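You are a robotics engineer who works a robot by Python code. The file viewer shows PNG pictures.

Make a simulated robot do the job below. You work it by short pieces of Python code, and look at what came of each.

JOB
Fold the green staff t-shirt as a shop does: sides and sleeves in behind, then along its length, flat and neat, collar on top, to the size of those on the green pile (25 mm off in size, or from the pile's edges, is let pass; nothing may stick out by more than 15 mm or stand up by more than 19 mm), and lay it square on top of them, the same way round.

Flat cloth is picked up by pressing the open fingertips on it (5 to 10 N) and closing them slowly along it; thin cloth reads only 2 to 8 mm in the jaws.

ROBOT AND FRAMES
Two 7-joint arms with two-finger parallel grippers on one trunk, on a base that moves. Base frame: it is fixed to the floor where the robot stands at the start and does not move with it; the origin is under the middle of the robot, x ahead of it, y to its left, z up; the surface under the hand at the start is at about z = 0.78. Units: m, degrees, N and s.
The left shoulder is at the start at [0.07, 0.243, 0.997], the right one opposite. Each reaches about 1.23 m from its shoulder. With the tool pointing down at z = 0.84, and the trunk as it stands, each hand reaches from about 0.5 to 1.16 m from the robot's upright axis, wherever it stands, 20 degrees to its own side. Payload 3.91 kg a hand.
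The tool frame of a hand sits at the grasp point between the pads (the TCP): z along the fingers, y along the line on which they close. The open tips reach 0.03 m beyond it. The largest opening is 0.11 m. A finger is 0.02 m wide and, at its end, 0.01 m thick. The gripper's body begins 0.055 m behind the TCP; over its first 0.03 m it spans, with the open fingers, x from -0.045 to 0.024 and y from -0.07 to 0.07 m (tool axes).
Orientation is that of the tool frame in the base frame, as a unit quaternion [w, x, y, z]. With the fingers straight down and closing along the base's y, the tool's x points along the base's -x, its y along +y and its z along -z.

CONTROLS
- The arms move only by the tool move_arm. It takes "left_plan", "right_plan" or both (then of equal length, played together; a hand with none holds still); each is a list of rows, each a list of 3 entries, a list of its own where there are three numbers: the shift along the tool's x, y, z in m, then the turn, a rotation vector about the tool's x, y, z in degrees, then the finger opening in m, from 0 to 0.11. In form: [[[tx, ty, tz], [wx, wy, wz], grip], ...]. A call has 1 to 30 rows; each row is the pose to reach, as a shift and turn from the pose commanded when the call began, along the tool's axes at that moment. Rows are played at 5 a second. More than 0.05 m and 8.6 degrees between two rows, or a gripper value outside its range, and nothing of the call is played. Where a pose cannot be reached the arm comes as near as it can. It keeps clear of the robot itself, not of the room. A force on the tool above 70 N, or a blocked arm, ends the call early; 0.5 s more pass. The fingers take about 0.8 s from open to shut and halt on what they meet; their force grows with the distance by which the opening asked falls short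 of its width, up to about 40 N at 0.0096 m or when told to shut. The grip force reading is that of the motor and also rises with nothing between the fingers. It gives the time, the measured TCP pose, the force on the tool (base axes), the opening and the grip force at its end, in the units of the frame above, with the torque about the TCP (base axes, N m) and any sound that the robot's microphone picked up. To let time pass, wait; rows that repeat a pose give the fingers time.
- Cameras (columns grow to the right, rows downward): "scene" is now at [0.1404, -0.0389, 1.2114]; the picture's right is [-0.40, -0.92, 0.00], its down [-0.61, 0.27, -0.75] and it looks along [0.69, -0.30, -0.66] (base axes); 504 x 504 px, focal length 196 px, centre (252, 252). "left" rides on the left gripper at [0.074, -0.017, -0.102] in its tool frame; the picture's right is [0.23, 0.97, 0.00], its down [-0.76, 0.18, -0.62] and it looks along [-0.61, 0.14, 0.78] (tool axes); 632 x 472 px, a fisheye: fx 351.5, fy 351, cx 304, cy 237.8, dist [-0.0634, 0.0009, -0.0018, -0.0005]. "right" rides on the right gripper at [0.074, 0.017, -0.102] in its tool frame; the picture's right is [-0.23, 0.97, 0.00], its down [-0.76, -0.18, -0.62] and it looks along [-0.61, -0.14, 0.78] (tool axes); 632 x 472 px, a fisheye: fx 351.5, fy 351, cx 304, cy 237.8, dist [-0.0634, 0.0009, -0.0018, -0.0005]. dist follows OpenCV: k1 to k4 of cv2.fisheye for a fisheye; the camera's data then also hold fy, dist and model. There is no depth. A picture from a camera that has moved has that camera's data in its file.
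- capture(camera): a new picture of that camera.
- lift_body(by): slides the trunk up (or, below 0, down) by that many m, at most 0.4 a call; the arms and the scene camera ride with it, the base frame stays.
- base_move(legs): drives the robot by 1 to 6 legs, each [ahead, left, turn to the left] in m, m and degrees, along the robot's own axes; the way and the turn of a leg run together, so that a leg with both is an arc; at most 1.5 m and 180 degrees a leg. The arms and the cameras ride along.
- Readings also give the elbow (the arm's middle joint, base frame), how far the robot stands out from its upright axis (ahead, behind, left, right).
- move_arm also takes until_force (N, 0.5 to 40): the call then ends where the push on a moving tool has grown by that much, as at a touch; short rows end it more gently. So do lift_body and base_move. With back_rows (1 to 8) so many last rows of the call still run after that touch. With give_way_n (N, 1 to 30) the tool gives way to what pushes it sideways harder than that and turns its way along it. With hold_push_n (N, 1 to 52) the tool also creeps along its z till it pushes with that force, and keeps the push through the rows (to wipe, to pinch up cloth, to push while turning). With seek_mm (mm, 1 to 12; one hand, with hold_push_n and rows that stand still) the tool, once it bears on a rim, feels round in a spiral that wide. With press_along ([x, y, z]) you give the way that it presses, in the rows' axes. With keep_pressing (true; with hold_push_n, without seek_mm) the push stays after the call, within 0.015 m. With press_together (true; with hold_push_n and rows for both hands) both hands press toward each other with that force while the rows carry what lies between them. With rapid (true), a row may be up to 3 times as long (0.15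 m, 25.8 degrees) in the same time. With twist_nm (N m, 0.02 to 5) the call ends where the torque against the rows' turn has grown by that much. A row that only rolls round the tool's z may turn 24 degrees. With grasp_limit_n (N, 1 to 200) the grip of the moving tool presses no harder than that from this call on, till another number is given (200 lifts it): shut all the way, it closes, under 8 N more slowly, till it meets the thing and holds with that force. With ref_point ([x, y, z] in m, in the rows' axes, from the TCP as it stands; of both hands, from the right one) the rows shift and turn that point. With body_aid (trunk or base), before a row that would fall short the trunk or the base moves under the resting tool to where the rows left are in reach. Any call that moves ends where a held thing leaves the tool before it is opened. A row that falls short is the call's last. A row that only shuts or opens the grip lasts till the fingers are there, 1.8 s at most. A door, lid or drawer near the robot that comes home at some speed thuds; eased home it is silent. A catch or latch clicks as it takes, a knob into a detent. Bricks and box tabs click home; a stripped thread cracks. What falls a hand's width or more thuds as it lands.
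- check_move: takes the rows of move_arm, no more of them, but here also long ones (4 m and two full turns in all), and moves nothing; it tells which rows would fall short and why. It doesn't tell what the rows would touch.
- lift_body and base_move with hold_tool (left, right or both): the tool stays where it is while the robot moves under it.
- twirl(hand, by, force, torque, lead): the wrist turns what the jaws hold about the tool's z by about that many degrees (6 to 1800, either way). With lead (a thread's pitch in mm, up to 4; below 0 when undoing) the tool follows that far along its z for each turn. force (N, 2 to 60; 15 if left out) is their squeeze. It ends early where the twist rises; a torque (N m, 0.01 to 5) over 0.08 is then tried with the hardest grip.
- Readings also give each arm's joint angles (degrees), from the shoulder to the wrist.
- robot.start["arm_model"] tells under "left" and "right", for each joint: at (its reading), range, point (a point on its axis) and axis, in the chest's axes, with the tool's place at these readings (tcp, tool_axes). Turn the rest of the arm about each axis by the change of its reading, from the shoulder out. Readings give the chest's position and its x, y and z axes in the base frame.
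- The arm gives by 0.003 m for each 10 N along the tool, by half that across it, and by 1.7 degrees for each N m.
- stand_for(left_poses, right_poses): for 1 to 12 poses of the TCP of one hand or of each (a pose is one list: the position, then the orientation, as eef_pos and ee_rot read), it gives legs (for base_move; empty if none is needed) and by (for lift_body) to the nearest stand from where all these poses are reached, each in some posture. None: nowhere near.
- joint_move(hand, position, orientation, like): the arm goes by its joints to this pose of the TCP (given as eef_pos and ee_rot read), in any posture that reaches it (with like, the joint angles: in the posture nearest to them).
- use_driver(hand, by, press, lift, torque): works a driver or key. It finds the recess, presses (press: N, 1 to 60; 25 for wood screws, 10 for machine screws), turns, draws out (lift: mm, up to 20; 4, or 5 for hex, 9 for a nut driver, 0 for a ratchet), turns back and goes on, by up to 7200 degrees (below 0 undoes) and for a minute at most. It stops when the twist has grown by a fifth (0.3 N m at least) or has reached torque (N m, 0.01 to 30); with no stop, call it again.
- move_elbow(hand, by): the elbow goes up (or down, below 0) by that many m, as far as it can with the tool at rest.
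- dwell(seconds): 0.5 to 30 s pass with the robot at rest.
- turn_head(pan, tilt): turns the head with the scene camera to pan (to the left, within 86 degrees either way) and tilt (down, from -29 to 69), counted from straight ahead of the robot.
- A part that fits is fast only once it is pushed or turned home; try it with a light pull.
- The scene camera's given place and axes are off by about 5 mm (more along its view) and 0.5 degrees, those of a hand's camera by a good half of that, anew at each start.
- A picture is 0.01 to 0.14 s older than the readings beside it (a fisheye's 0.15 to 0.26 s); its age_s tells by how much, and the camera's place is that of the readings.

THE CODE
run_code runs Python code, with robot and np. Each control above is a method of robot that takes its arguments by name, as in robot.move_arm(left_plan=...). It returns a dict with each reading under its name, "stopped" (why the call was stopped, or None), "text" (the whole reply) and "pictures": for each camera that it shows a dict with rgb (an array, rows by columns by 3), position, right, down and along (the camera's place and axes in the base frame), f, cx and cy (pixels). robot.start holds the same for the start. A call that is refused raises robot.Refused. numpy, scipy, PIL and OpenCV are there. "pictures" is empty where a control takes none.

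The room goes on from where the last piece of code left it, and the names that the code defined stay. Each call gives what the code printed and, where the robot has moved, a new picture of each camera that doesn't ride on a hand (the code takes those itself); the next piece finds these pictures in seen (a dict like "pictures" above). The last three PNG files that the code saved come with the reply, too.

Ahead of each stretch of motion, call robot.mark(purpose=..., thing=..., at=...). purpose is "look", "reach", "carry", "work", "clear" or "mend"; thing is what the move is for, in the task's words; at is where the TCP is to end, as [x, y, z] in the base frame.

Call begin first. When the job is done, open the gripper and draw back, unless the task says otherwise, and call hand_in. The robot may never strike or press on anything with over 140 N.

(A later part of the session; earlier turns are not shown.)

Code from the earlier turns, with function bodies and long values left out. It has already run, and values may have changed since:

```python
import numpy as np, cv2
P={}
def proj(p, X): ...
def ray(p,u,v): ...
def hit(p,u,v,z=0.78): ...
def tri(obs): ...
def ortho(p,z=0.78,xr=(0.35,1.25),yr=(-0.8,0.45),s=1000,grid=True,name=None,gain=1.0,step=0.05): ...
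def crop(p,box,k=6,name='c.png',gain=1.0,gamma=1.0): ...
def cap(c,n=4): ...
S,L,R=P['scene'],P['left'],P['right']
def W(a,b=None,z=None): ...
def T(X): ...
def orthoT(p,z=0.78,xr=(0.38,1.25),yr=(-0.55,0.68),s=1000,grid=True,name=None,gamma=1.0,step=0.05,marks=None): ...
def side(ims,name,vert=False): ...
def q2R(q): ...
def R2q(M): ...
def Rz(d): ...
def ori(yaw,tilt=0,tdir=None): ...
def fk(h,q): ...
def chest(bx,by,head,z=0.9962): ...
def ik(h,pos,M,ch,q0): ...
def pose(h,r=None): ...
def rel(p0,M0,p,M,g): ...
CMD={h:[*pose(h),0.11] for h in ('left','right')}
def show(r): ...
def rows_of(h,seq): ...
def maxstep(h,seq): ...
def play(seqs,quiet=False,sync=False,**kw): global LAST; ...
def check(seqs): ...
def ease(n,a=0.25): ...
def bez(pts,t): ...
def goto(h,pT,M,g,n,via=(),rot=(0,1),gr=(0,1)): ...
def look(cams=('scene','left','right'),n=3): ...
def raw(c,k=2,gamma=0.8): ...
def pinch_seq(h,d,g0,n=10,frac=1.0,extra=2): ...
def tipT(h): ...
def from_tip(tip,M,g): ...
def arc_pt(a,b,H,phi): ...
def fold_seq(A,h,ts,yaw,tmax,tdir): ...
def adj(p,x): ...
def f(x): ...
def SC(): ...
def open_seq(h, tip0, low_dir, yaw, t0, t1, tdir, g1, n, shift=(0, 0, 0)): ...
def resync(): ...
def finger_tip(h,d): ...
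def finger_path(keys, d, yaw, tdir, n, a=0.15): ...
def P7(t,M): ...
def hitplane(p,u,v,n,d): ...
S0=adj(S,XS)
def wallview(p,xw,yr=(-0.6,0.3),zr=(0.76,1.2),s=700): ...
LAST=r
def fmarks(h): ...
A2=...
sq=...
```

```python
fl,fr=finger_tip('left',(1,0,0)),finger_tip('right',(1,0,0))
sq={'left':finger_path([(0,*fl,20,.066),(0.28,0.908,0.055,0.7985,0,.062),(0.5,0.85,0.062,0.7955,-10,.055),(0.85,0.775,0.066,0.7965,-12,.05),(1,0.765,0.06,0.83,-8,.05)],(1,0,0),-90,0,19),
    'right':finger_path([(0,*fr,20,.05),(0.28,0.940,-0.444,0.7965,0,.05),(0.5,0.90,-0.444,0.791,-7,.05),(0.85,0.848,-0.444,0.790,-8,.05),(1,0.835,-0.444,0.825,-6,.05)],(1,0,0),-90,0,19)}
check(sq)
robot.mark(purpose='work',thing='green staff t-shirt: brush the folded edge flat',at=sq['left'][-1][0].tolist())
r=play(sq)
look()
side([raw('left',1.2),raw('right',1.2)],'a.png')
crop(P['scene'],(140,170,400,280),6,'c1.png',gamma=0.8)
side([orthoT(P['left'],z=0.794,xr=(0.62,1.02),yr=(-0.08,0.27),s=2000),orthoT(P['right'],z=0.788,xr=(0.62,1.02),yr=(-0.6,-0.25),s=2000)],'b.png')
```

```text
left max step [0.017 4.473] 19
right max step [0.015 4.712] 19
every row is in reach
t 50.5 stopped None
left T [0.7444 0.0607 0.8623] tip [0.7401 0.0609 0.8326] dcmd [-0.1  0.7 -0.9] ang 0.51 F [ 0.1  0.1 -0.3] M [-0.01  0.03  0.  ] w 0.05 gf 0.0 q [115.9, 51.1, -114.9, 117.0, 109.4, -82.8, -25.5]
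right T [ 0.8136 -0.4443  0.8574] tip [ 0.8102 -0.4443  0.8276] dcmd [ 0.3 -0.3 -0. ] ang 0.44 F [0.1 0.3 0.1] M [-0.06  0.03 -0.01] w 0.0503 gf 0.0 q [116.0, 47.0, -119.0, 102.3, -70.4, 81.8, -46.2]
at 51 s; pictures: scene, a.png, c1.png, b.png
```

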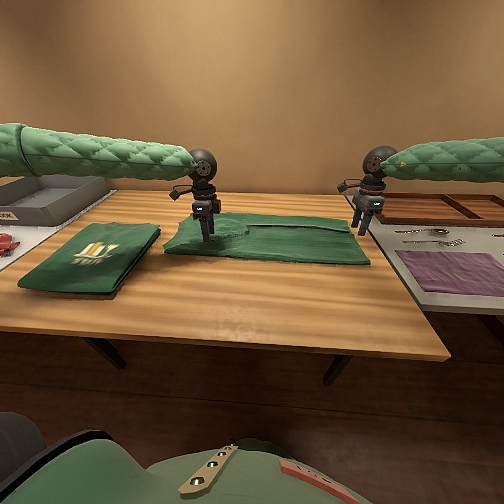

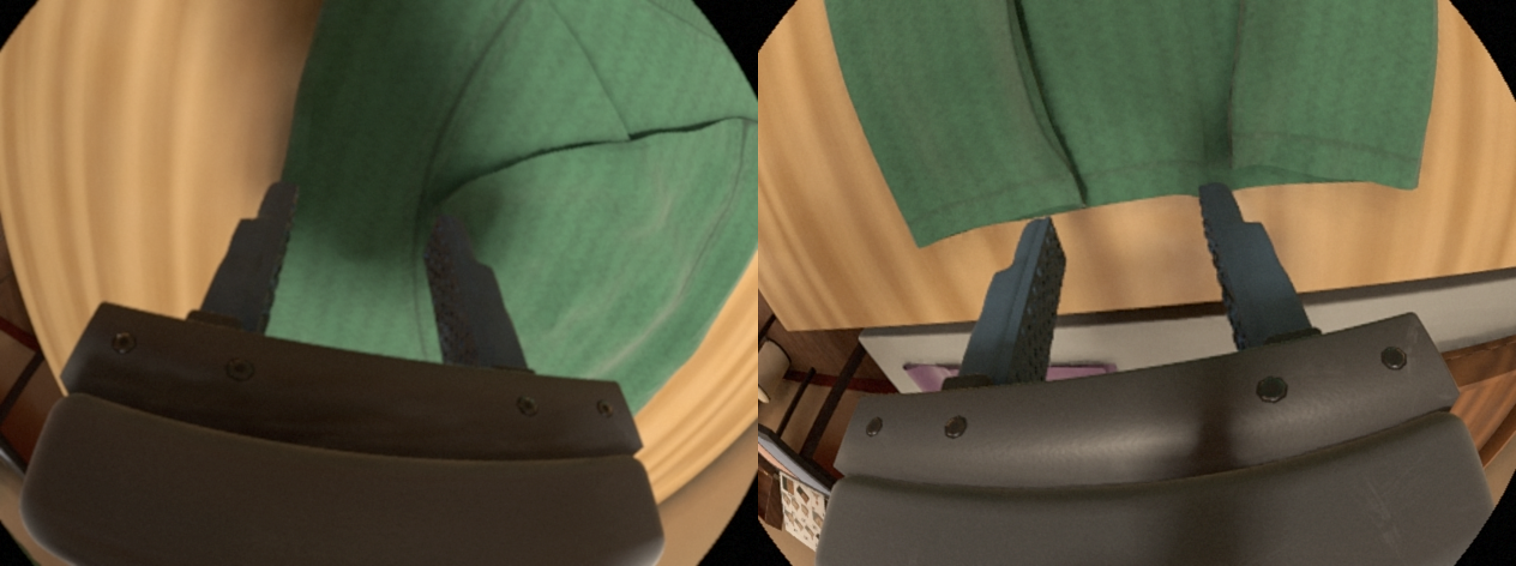

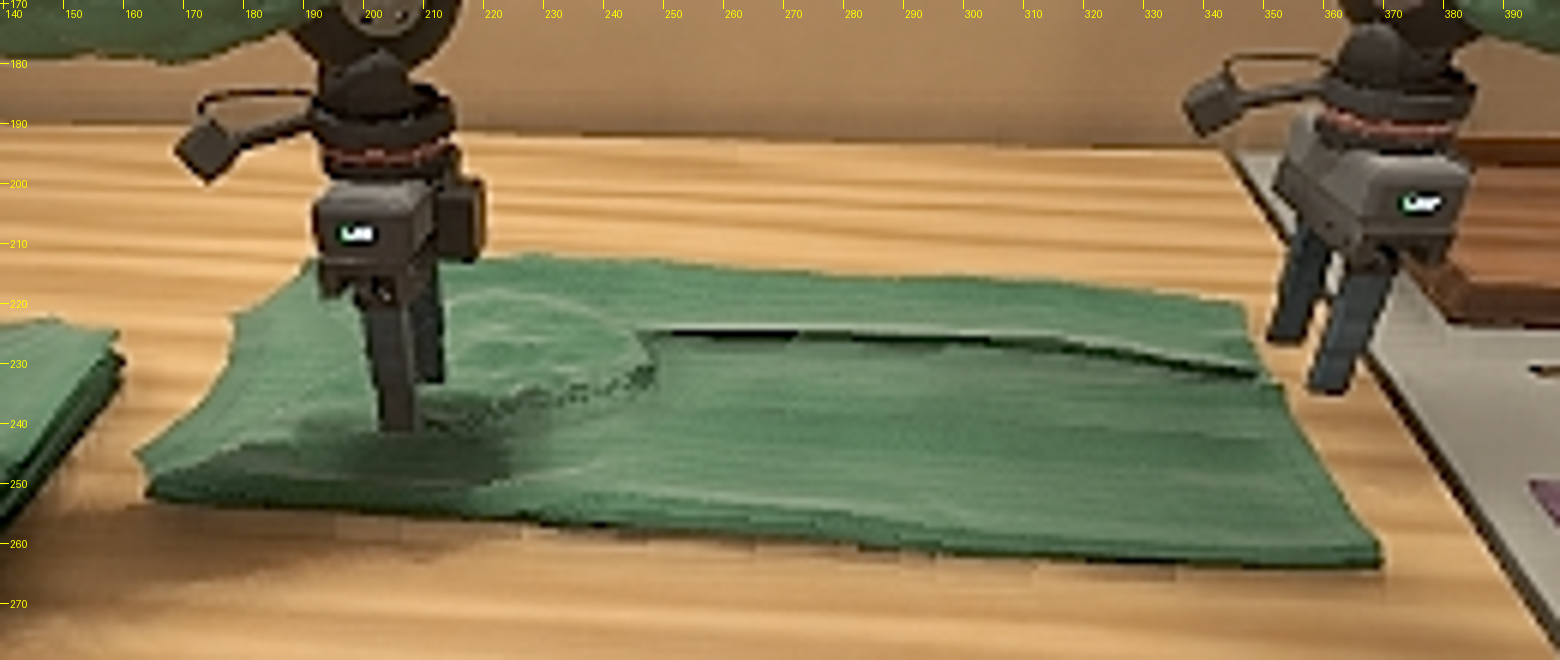

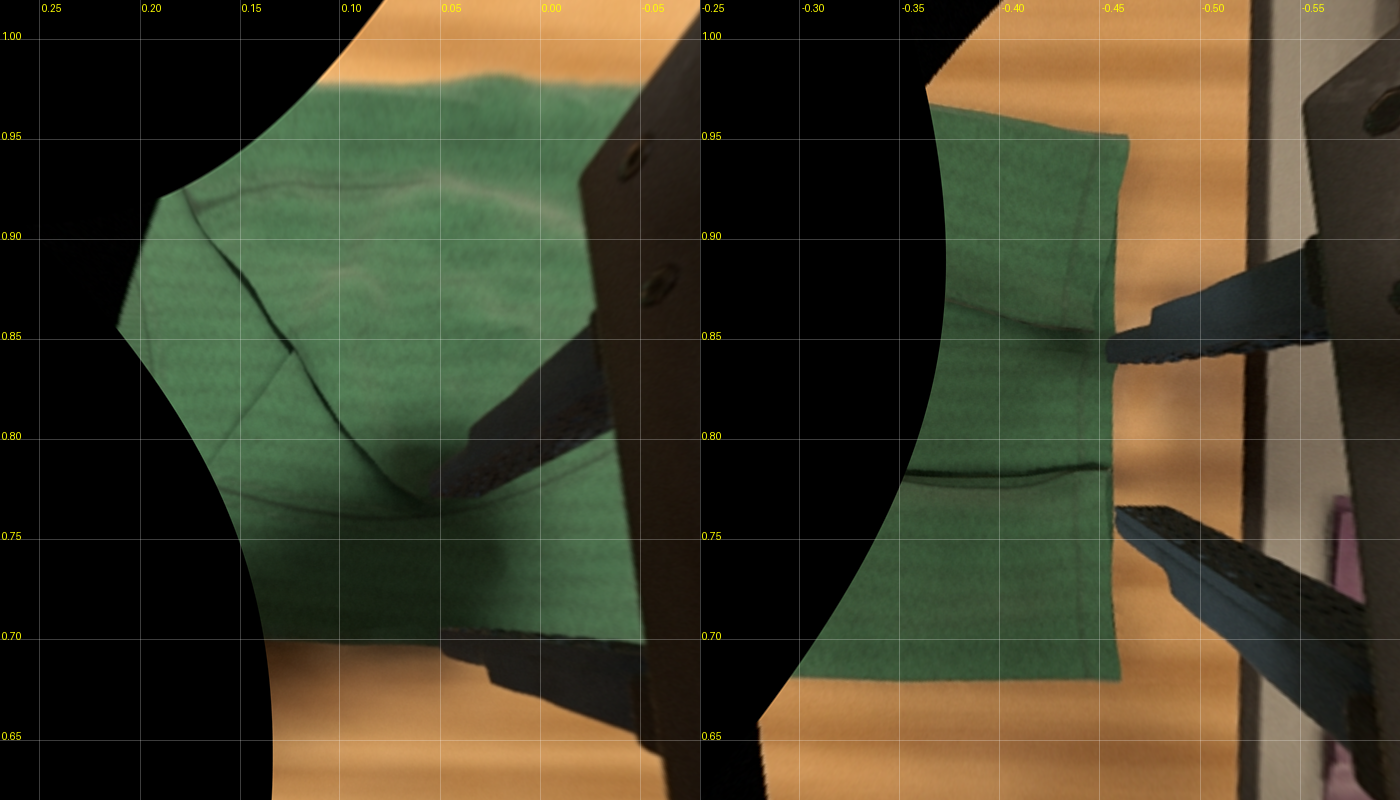

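```python
S2=SC()
for k,o in {'pile collar R':[(S0,127.5,222.5),(L,364,206.5)],'logo bar L':[(S0,55.3,264.4),(L,538,125.5)],'logo bar R':[(S0,102.5,257.5),(L,471,72.5)],'yellow top':[(S0,81.5,247.8),(L,492,149.5)],'pile far R':[(S0,141,223),(L,336,171)],'pile far L':[(S0,60,231.5),(L,490,246)]}.items():
    X,e=tri(o); print(k,T(X).round(4),np.round(e,4))
side([orthoT(p,z=0.808,xr=(0.47,0.92),yr=(0.25,0.6),s=1500,gamma=0.7) for p in (S0,L,S2)],'a.png')
crop(P['scene'],(10,210,180,305),9,'c1.png',gamma=0.7)
orthoT(S2,z=0.787,xr=(0.6,1.05),yr=(-0.55,0.3),s=1700,name='b.png')
def capsule_gap(ql,qr,ch):
    cp,cR=ch; out={}
    for h,q in (('left',ql),('right',qr)):
        p,M,pts=fk(h,q); el,wr=pts[3],pts[5]
        bal=[(el+(wr-el)*t,0.06-0.015*t) for t in np.linspace(0,1,14)]+[(wr,0.055)]+[(p-M[:,2]*d,0.045) for d in (0.13,0.16)]+[(p-M[:,2]*0.08+M[:,1]*y,0.035) for y in(-.03,0,.03)]+[(p+M@np.array([0.08,0,-0.108]),0.03)]
        out[h]=bal
    return min(np.linalg.norm(a-b)-ra-rb for a,ra in out['left'] for b,rb in out['right'])
ch=chest(0.073,-0.114,-4.7)
ql,qr=LAST['left_joint angles'],LAST['right_joint angles']
for y,z,tl in [(-0.43,0.81,0),(-0.12,1.08,20),(0.18,0.825,40),(0.2,0.83,0)]:
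    ql,e1=ik('left',W(0.925,y,z),ori(-180,tl,-90),ch,ql); qr,e2=ik('right',W(0.712,y,z),ori(-180,tl,-90),ch,qr)
    print(y,ql.round(0),round(e1,1),qr.round(0),round(e2,1),round(capsule_gap(ql,qr,ch),3))
```

```text
pile collar R [0.8719 0.3402 0.8001] [0.0021 0.0021]
logo bar L [0.6514 0.4749 0.8126] [0.0013 0.0013]
logo bar R [0.6573 0.3516 0.8127] [0.001 0.001]
yellow top [0.7186 0.4335 0.8135] [0.0008 0.0008]
pile far R [0.8386 0.2803 0.8117] [0.0017 0.0017]
pile far L [0.8377 0.5506 0.8087] [0.0032 0.0032]
-0.43 [  98.   -4. -105.   58.  106.  -81. -115.] 0.0 [ 119.   52. -127.  119.  -79.   71.   54.] 0.0 0.06
-0.12 [ 109.   32.  -91.   83.  116.  -84. -122.] 0.0 [ 134.   15. -113.  102.  -56.   94.   68.] 0.0 0.06
0.18 [  88.   61.  -90.   90.  124.  -67. -154.] 0.0 [ 107.  -22. -112.   71.  -70.  109.   81.] 0.0 0.001
0.2 [ 100.   54. -102.   93.   96.  -86. -137.] 0.0 [ 101.   -8. -100.   85.  -77.   80.   87.] 0.0 0.029
at 51 s; pictures: a.png, c1.png, b.png
```

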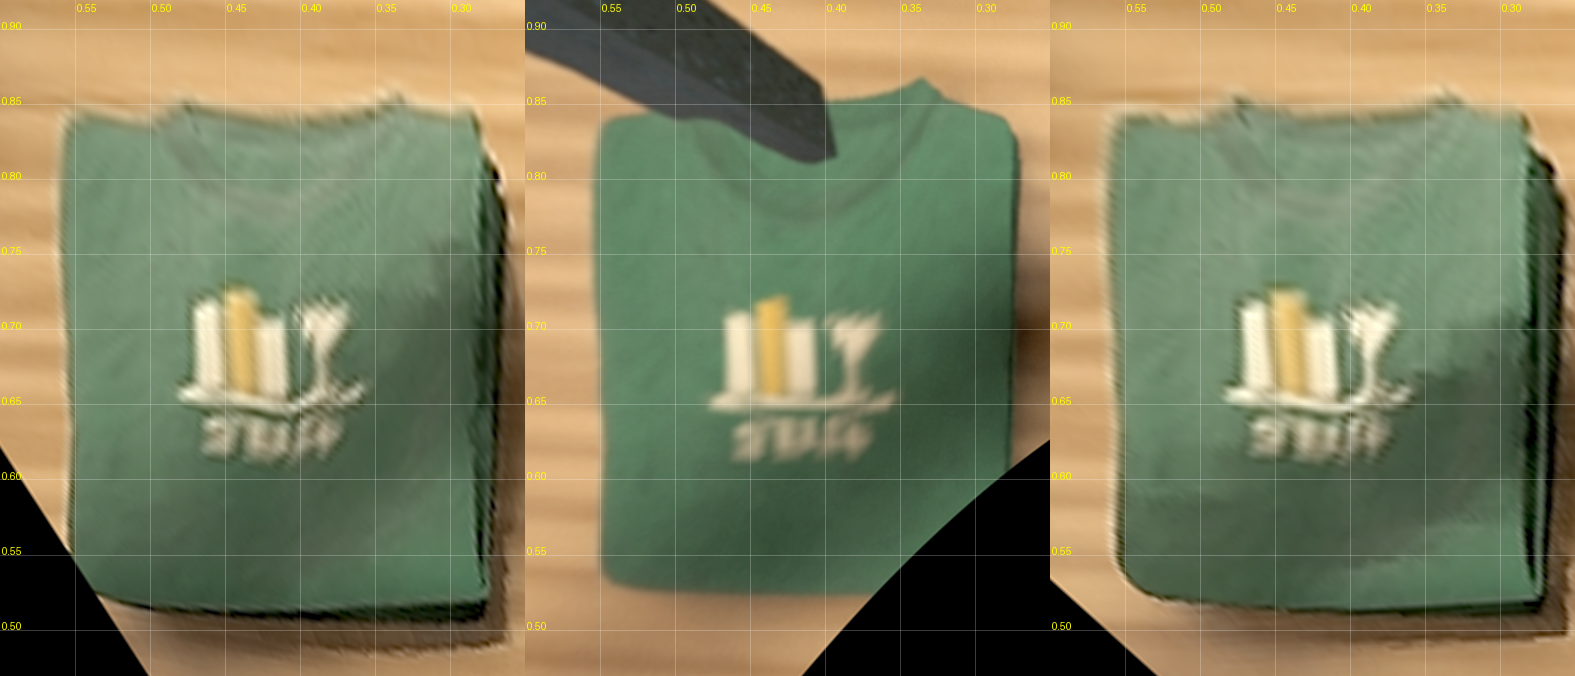

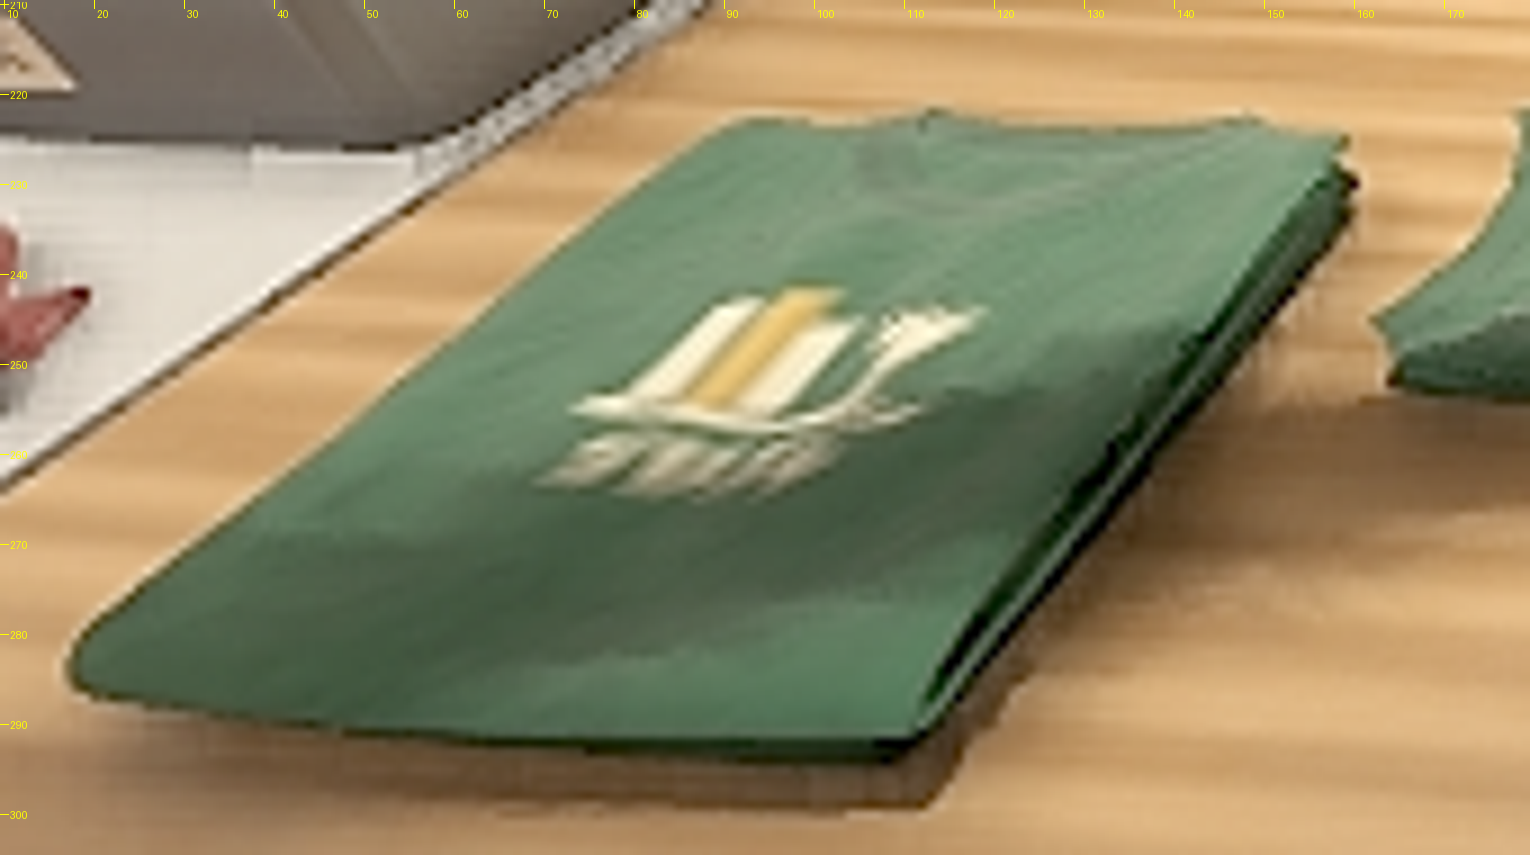

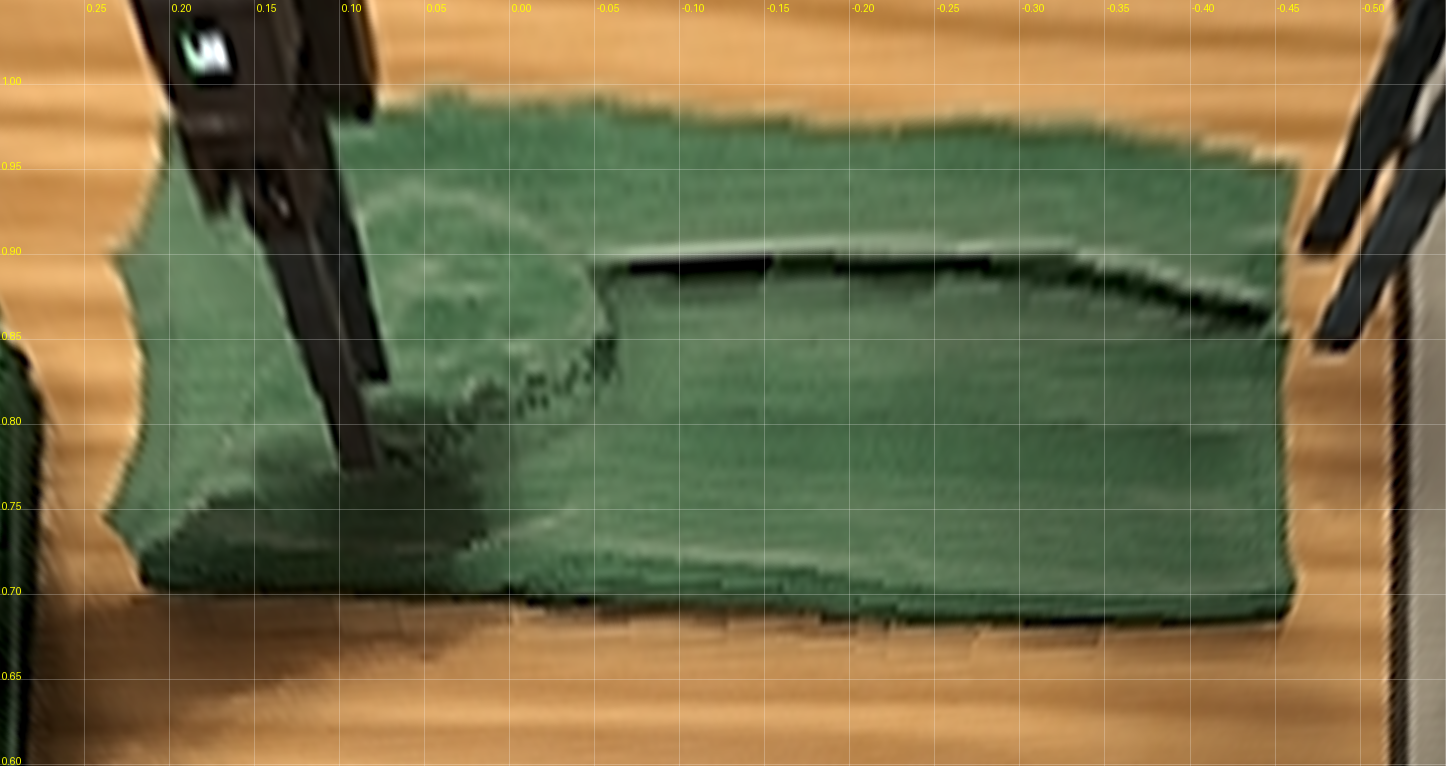

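```python
resync()
for tl in (40,30):
    test={h:[(W(x,-0.426,0.87),ori(-135),0.05),(W(x,-0.426,0.82),ori(-180),0.05)]+[from_tip(arc_pt(np.array([x,-0.40,0.783]),np.array([x+0.018,0.15,0.805]),0.22,t*np.pi),ori(-180,tl*t,-90),0.0) for t in np.linspace(0.1,1,10)]+[(W(x+0.018,0.23,0.83),ori(-180,-8,-90),0.05)] for h,x in (('left',0.922),('right',0.712))}
    check(test)
sq={'left':goto('left',(0.921,-0.425,0.845),ori(-180),0.05,17,via=[(0.85,-0.05,0.92),(0.93,-0.40,0.91)]),
    'right':goto('right',(0.712,-0.425,0.845),ori(-180),0.05,17,via=[(0.74,-0.44,0.88)])}
check(sq)
```

```text
left max step [ 0.518 48.   ] 13
right max step [ 0.104 48.   ] 13
every row is in reach
left max step [ 0.518 45.46 ] 13
right max step [ 0.104 45.455] 13
every row is in reach
left max step [0.048 6.459] 17
right max step [0.01  6.471] 17
every row is in reach
at 51 s; pictures: scene
```

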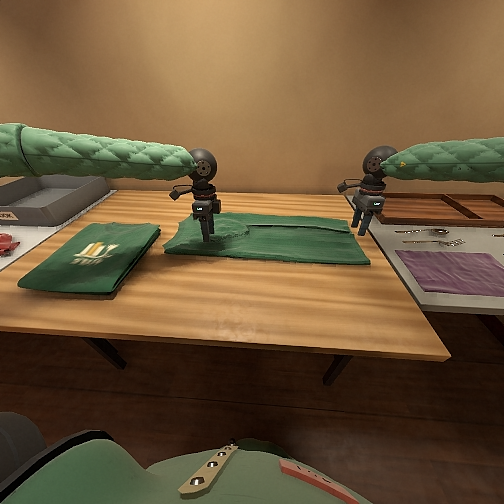

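```python
robot.mark(purpose='reach',thing='green staff t-shirt: hem',at=W(0.921,-0.425,0.815).tolist())
r=play(sq)
look()
side([raw('left',1.2),raw('right',1.2)],'a.png')
side([orthoT(P['left'],z=0.788,xr=(0.65,1.02),yr=(-0.55,-0.2),s=2000,marks=fmarks('left')),orthoT(P['right'],z=0.788,xr=(0.55,0.92),yr=(-0.55,-0.2),s=2000,marks=fmarks('right'))],'b.png')
orthoT(SC(),z=0.787,xr=(0.6,1.05),yr=(-0.55,0.3),s=1700,name='c.png')
```

```text
t 55.1 stopped None
left T [ 0.9225 -0.4244  0.8467] tip [ 0.9226 -0.4243  0.8167] dcmd [1.5 0.6 1.7] ang 0.41 F [0.1 0.4 0. ] M [-0.05  0.02  0.  ] w 0.05 gf 0.0 q [100.7, -2.0, -102.0, 62.6, 104.5, -83.6, -112.5]
right T [ 0.7115 -0.4247  0.8451] tip [ 0.7115 -0.4247  0.8151] dcmd [-0.5  0.3  0.1] ang 0.19 F [0.1 0.2 0.1] M [-0.03  0.03 -0.01] w 0.0503 gf 0.0 q [122.9, 52.8, -124.5, 120.2, -77.3, 74.2, 55.6]
at 55 s; pictures: scene, a.png, b.png, c.png
```

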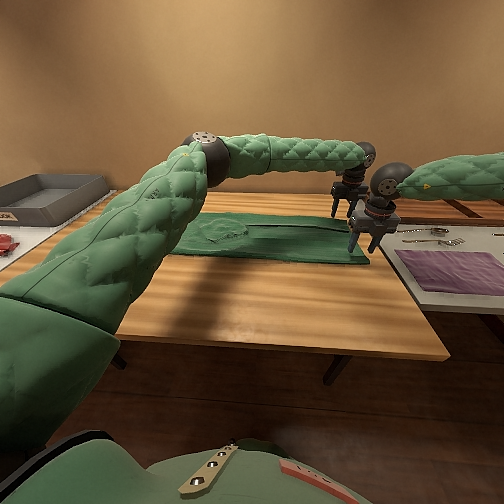

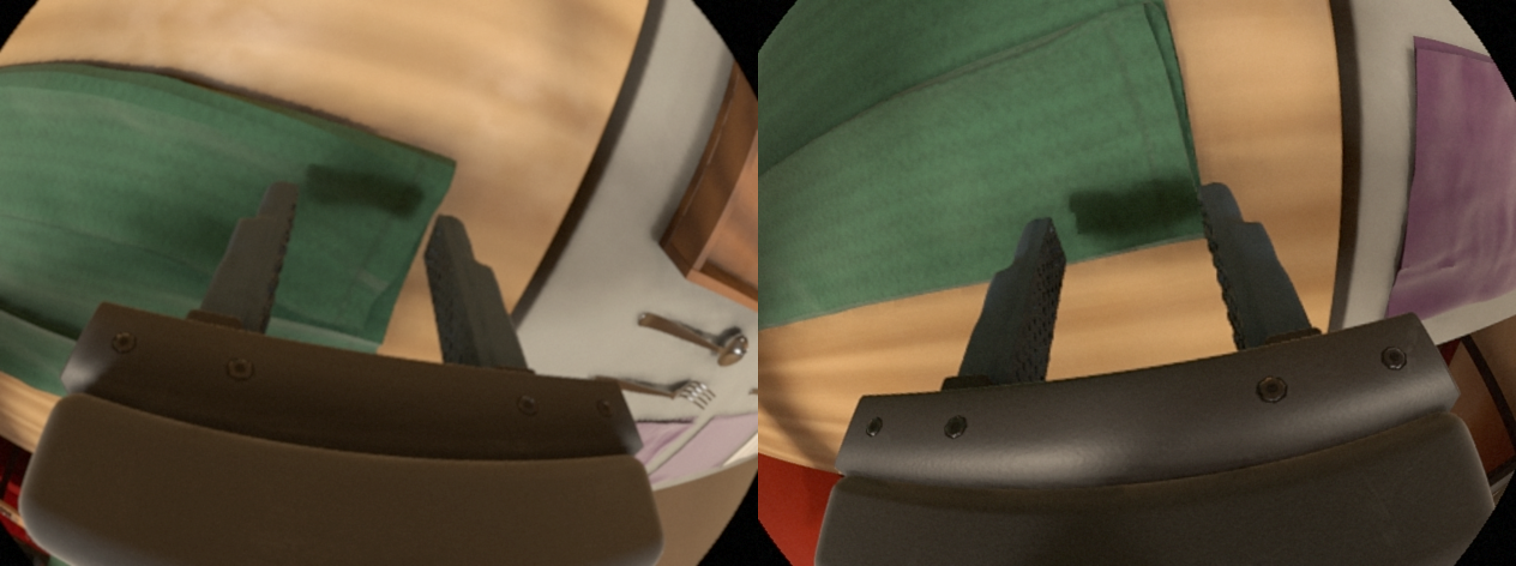

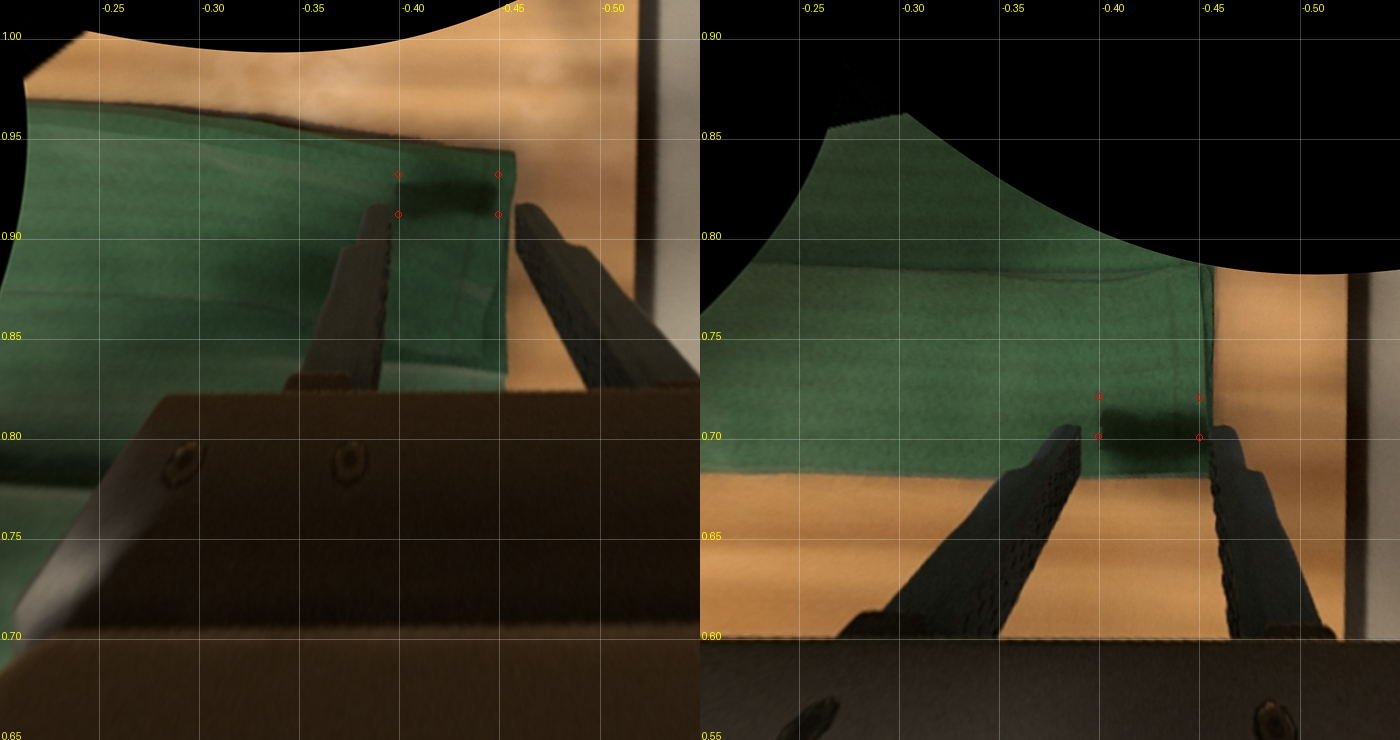

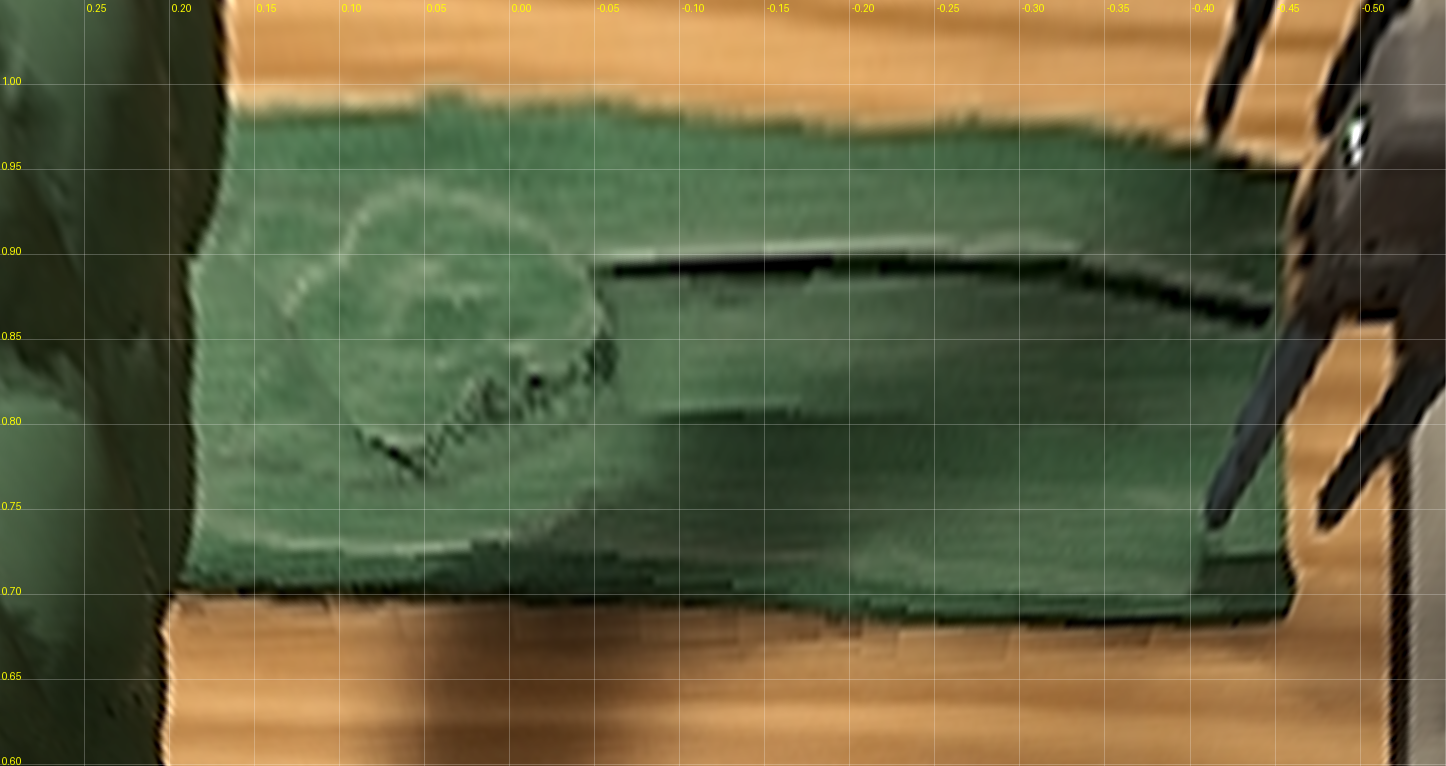

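```python
resync()
sq={'left':goto('left',(0.917,-0.4225,0.819),ori(-180),0.05,3),'right':goto('right',(0.711,-0.423,0.819),ori(-180),0.05,3)}
r=play(sq,quiet=True)
robot.mark(purpose='work',thing='green staff t-shirt: pinch the hem',at=W(0.917,-0.40,0.814).tolist())
sq={h:[tuple(CMD[h])]*4+pinch_seq(h,(0,1,0),CMD[h][2],n=8,extra=1) for h in CMD}
r=play(sq,hold_push_n=8,sync=True)
look()
raw('left').save('l.png'); raw('right').save('r.png')
side([orthoT(P['left'],z=0.786,xr=(0.8,1.02),yr=(-0.5,-0.28),s=3000),orthoT(P['right'],z=0.786,xr=(0.6,0.82),yr=(-0.5,-0.28),s=3000)],'b.png')
```

```text
t 63.7 stopped None
left T [ 0.9165 -0.4016  0.8151] tip [ 0.9166 -0.4019  0.7851] dcmd [0. 0. 0.] ang 0.0 F [ 0.9 -1.5  7.6] M [-0.09 -0.04 -0.02] w 0.0078 gf 33.7 q [98.5, 1.1, -101.8, 66.9, 102.2, -81.9, -111.1]
right T [ 0.7106 -0.4011  0.8146] tip [ 0.7108 -0.4013  0.7846] dcmd [0. 0. 0.] ang 0.0 F [-0.7 -0.7 10.2] M [-0.11 -0.   -0.01] w 0.0089 gf 12.8 q [119.4, 50.5, -123.9, 120.7, -80.2, 72.1, 58.7]
at 64 s; pictures: scene, l.png, r.png, b.png
```

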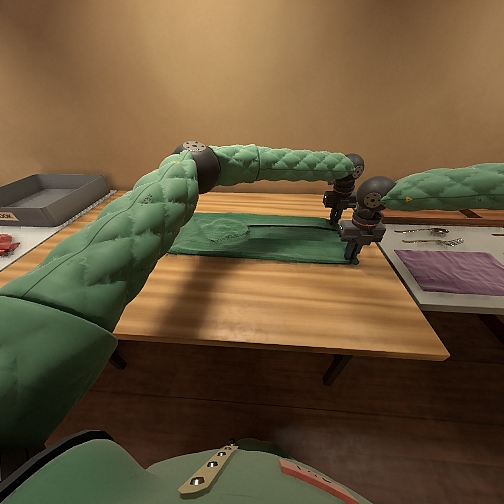

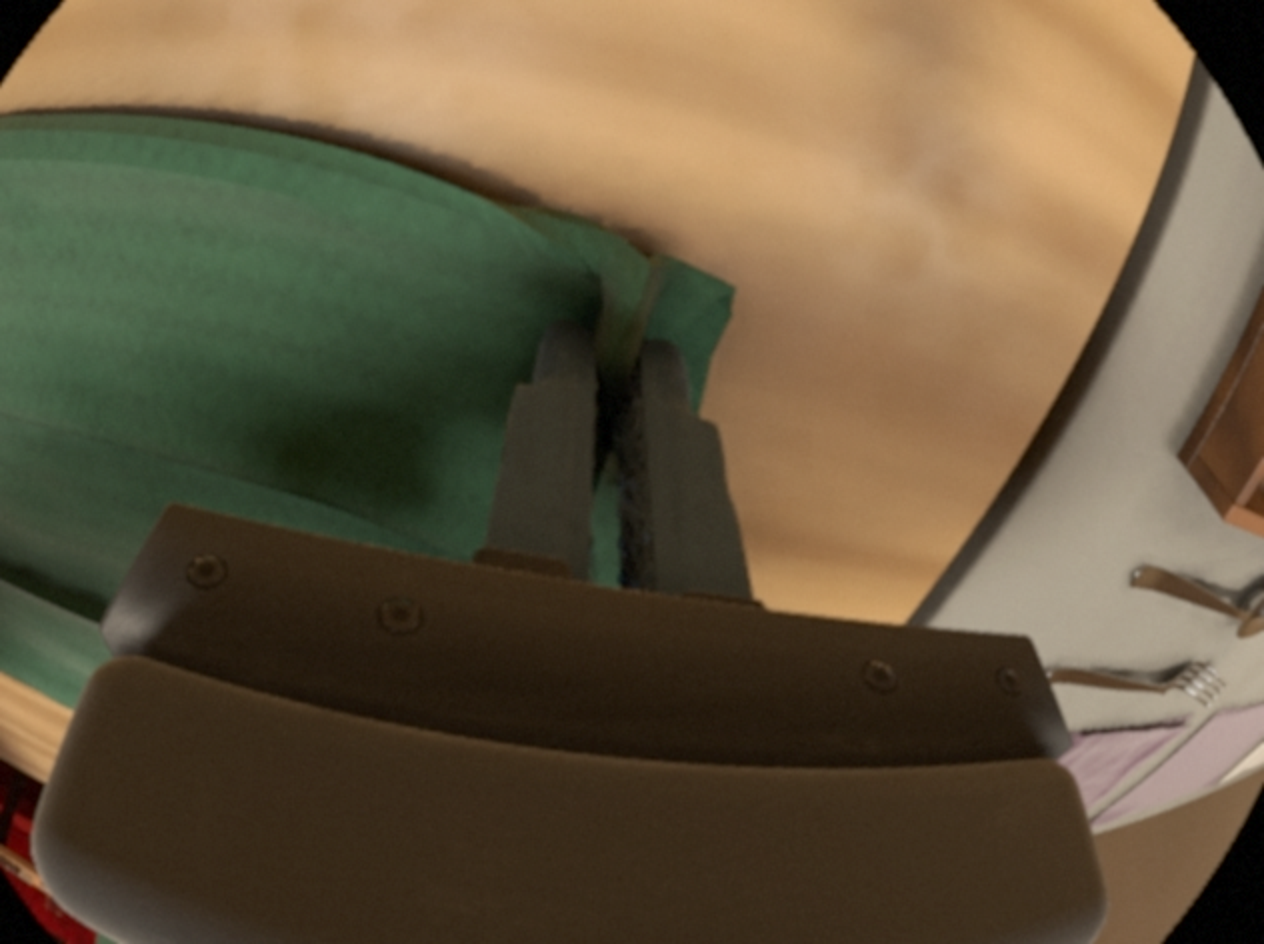

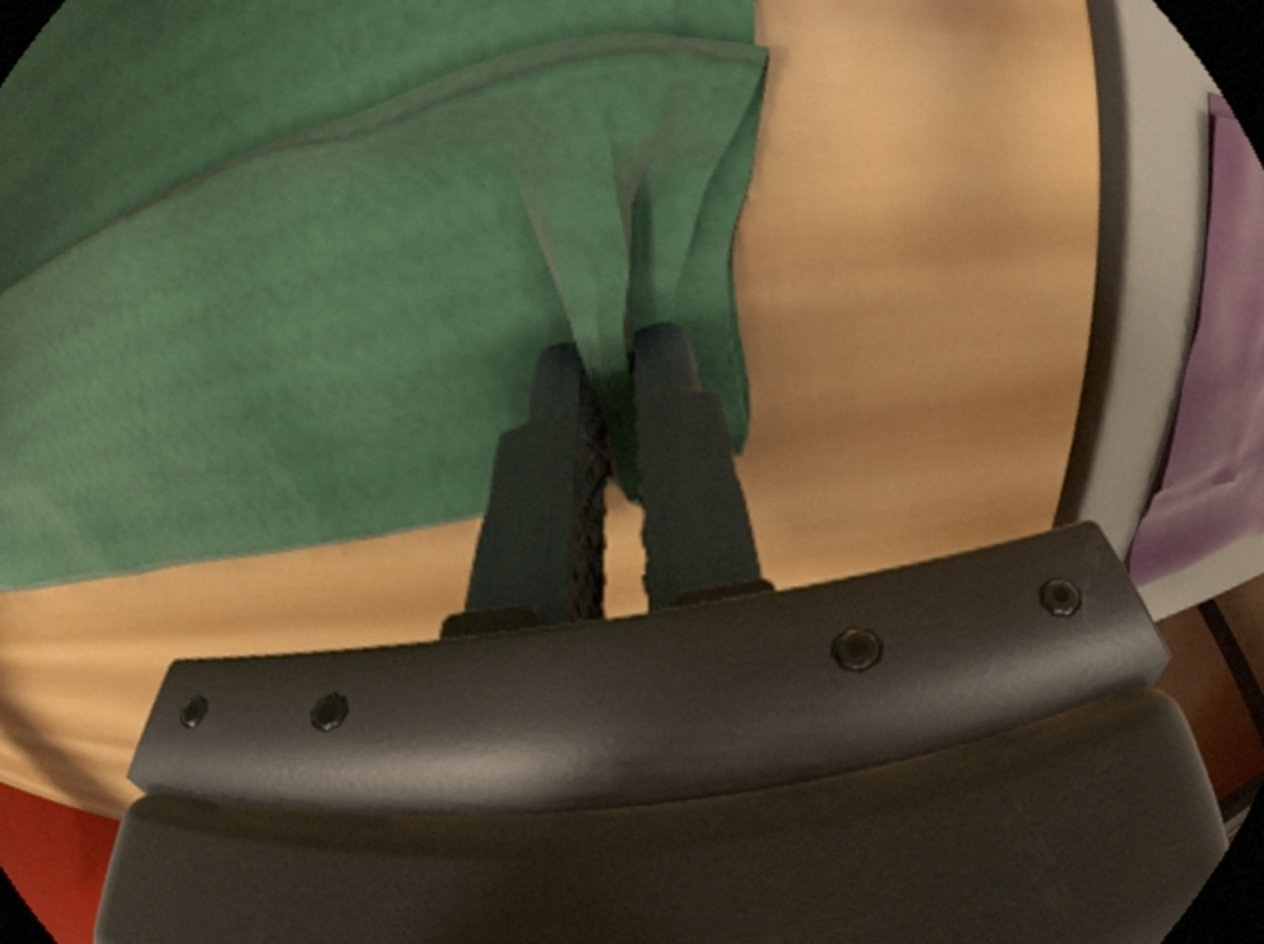

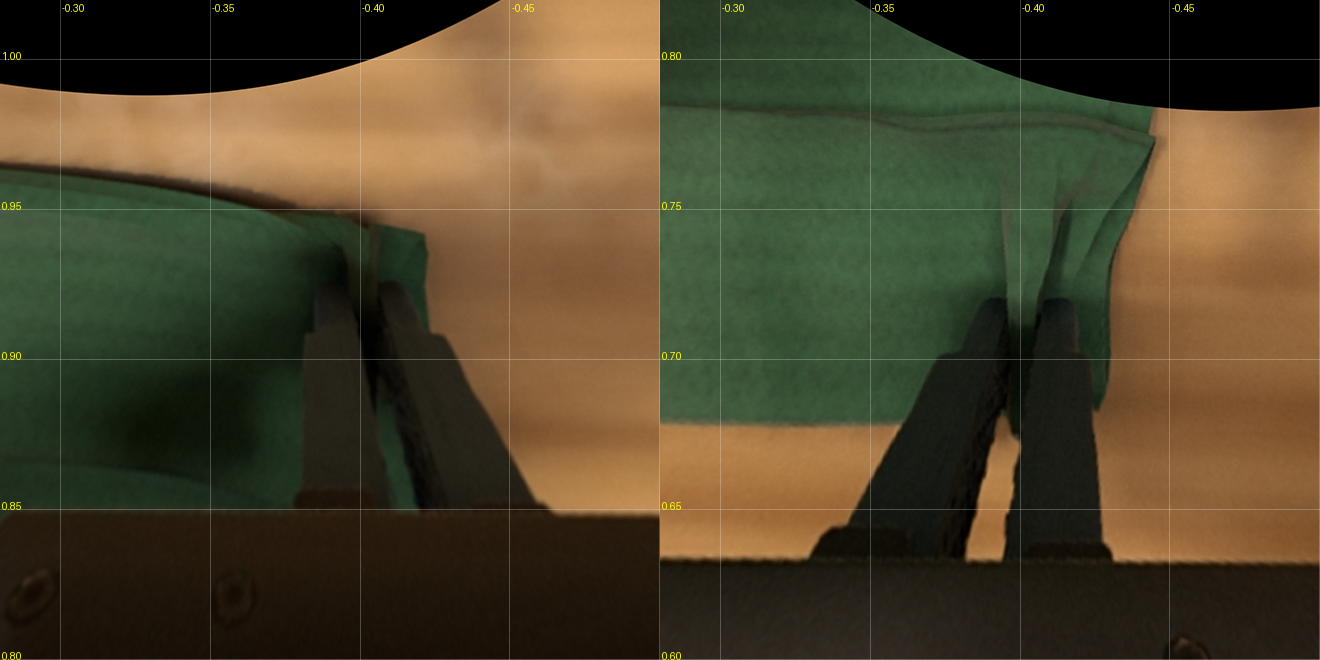

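```python
for h in CMD: CMD[h][0]=CMD[h][0]-np.array([0,0,0.003])
A3={'left':(tipT('left'),np.array([0.940,0.150,0.807]),0.252),'right':(tipT('right'),np.array([0.733,0.156,0.807]),0.252)}
def hem_seq(h,ts,tmax=35):
    a,b,H=A3[h]; return [from_tip(a+(b-a)*t+np.array([0,0,H*np.sin(np.pi*t)]),ori(-180,tmax*t,-90),0.0) for t in ts]
t1=0.55*ease(15); t2=0.55+0.45*ease(14)
check({h:hem_seq(h,np.r_[t1,t2]) for h in CMD})
robot.mark(purpose='work',thing='green staff t-shirt: fold along its length, hem to shoulders',at=hem_seq('left',[1])[0][0].tolist())
r=play({h:hem_seq(h,t1) for h in CMD})
look()
side([raw('left',1.2),raw('right',1.2)],'a.png')
crop(P['scene'],(140,80,400,280),5,'c1.png',gamma=0.8)
```

```text
left max step [0.043 1.563] 29
right max step [0.043 1.563] 29
every row is in reach
t 67.9 stopped None
left T [ 0.9317 -0.0897  1.0732] tip [ 0.9315 -0.0994  1.0448] dcmd [ 2.3 -1.2  0.2] ang 0.59 F [ 0.2 -0.3 -0.2] M [ 0.11  0.06 -0.04] w 0.0074 gf 32.9 q [107.9, 34.0, -88.3, 84.8, 114.0, -86.9, -122.4]
right T [ 0.7245 -0.0859  1.0735] tip [ 0.7243 -0.0958  1.0452] dcmd [ 1.5 -1.   0.7] ang 0.44 F [ 0.1  0.7 -0.2] M [-0.08  0.02  0.02] w 0.0085 gf 11.6 q [132.0, 12.8, -109.8, 99.6, -56.7, 95.2, 70.6]
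at 68 s; pictures: scene, a.png, c1.png
```

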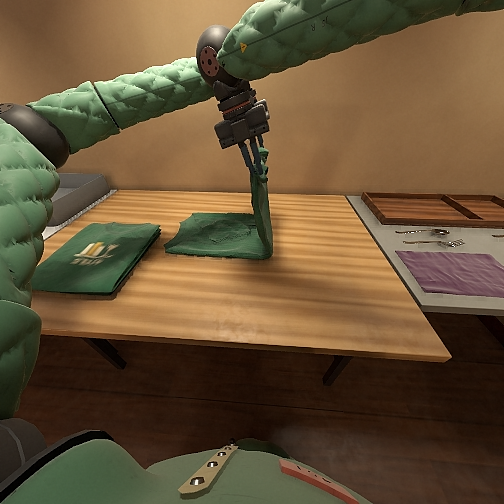

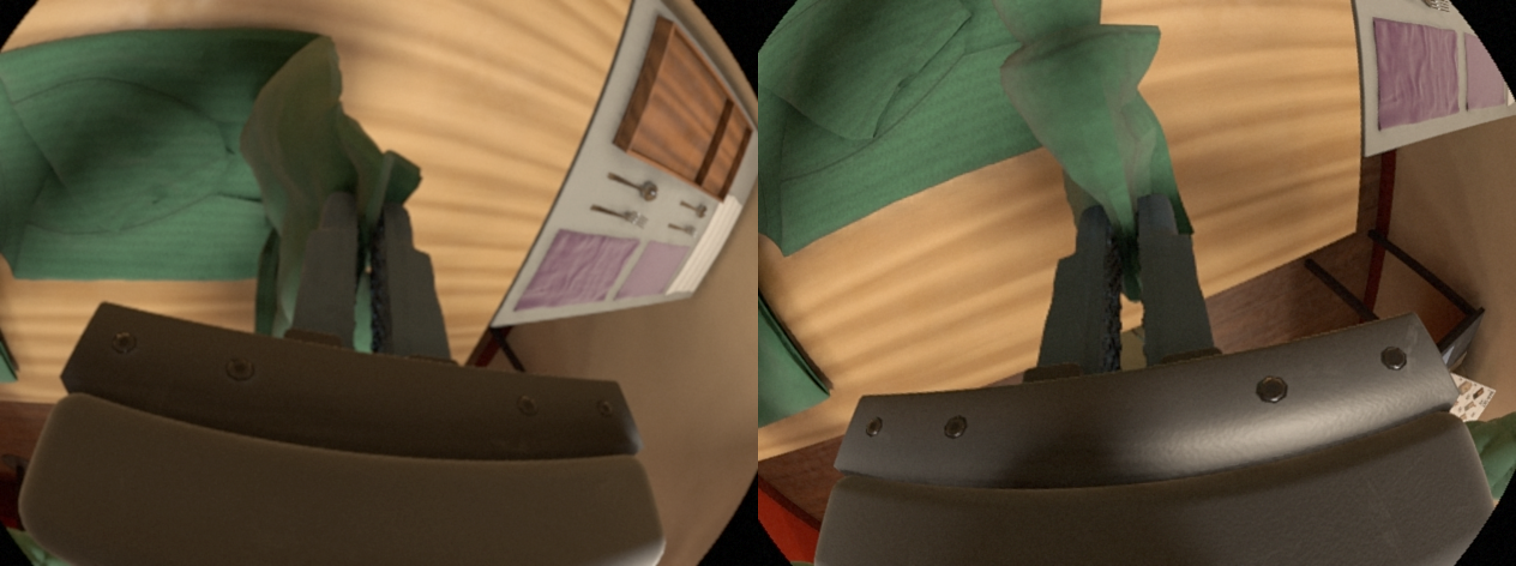

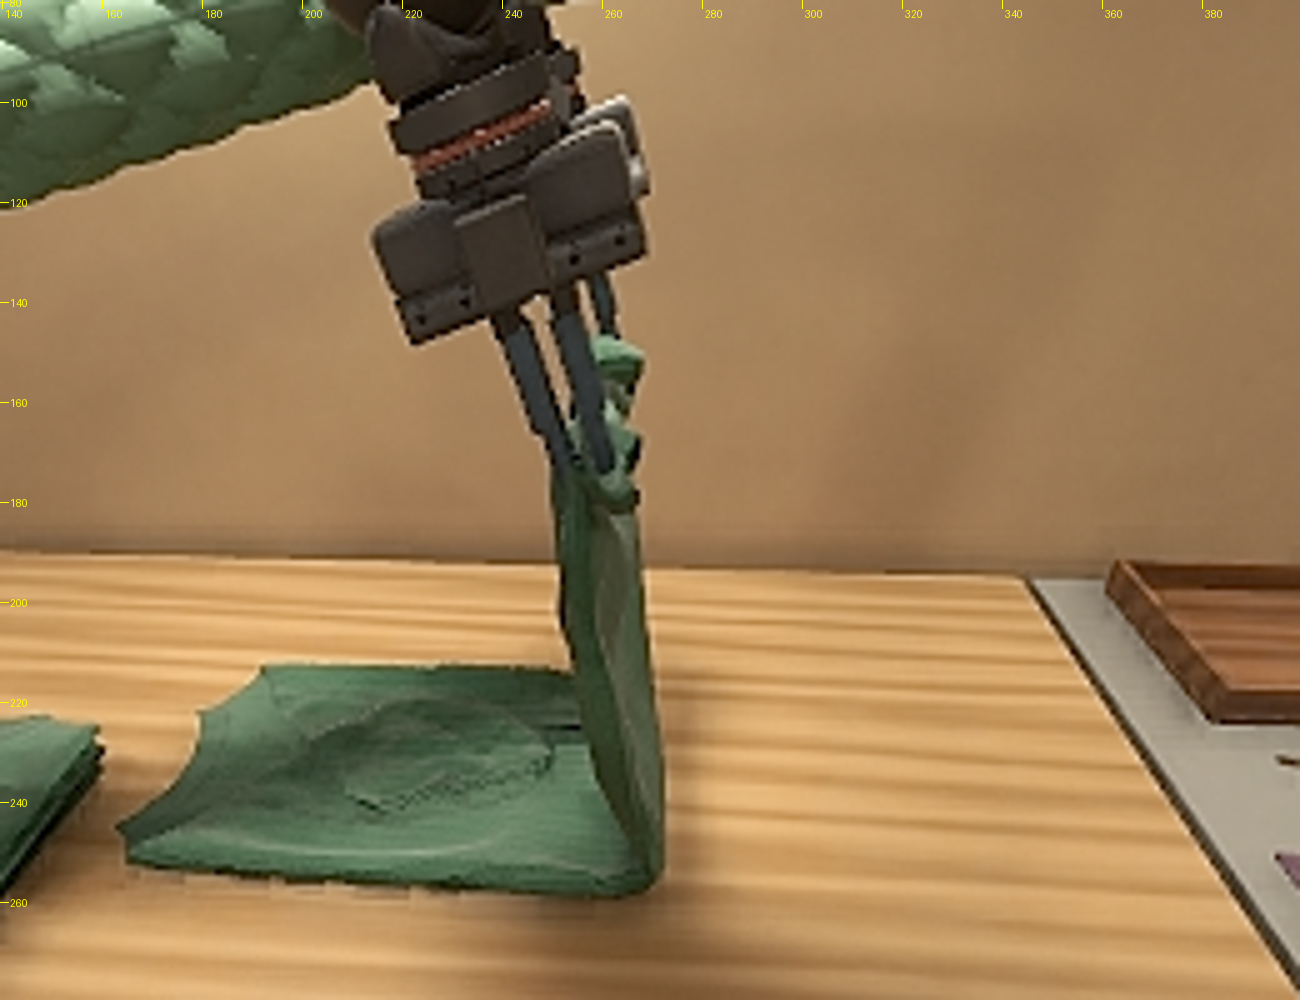

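```python
side([orthoT(P['left'],z=0.79,xr=(0.62,1.05),yr=(-0.2,0.3),s=1500),orthoT(SC(),z=0.787,xr=(0.62,1.05),yr=(-0.2,0.3),s=1500)],'b.png')
sq={h:hem_seq(h,t2) for h in CMD}
r=play(sq)
look()
side([raw('left',1.2),raw('right',1.2)],'a.png')
side([orthoT(P['left'],z=0.787,xr=(0.8,1.05),yr=(-0.02,0.35),s=2000),orthoT(P['right'],z=0.787,xr=(0.6,0.85),yr=(-0.02,0.35),s=2000)],'c.png')
```

```text
t 73.4 stopped None
left T [0.9421 0.1676 0.8332] tip [0.942  0.1506 0.8085] dcmd [2.1 0.4 1.6] ang 0.53 F [ 0.4 -1.   0.4] M [ 0.1   0.06 -0.07] w 0.007 gf 32.3 q [88.7, 58.3, -87.6, 90.3, 117.6, -71.4, -148.2]
right T [0.7324 0.1734 0.8337] tip [0.7322 0.1563 0.809 ] dcmd [-0.6  0.2  2.1] ang 0.56 F [0.4 0.2 0.5] M [-0.    0.05 -0.01] w 0.0081 gf 10.4 q [112.4, -20.4, -114.0, 73.9, -65.2, 101.4, 79.5]
at 74 s; pictures: scene, b.png, a.png, c.png
```

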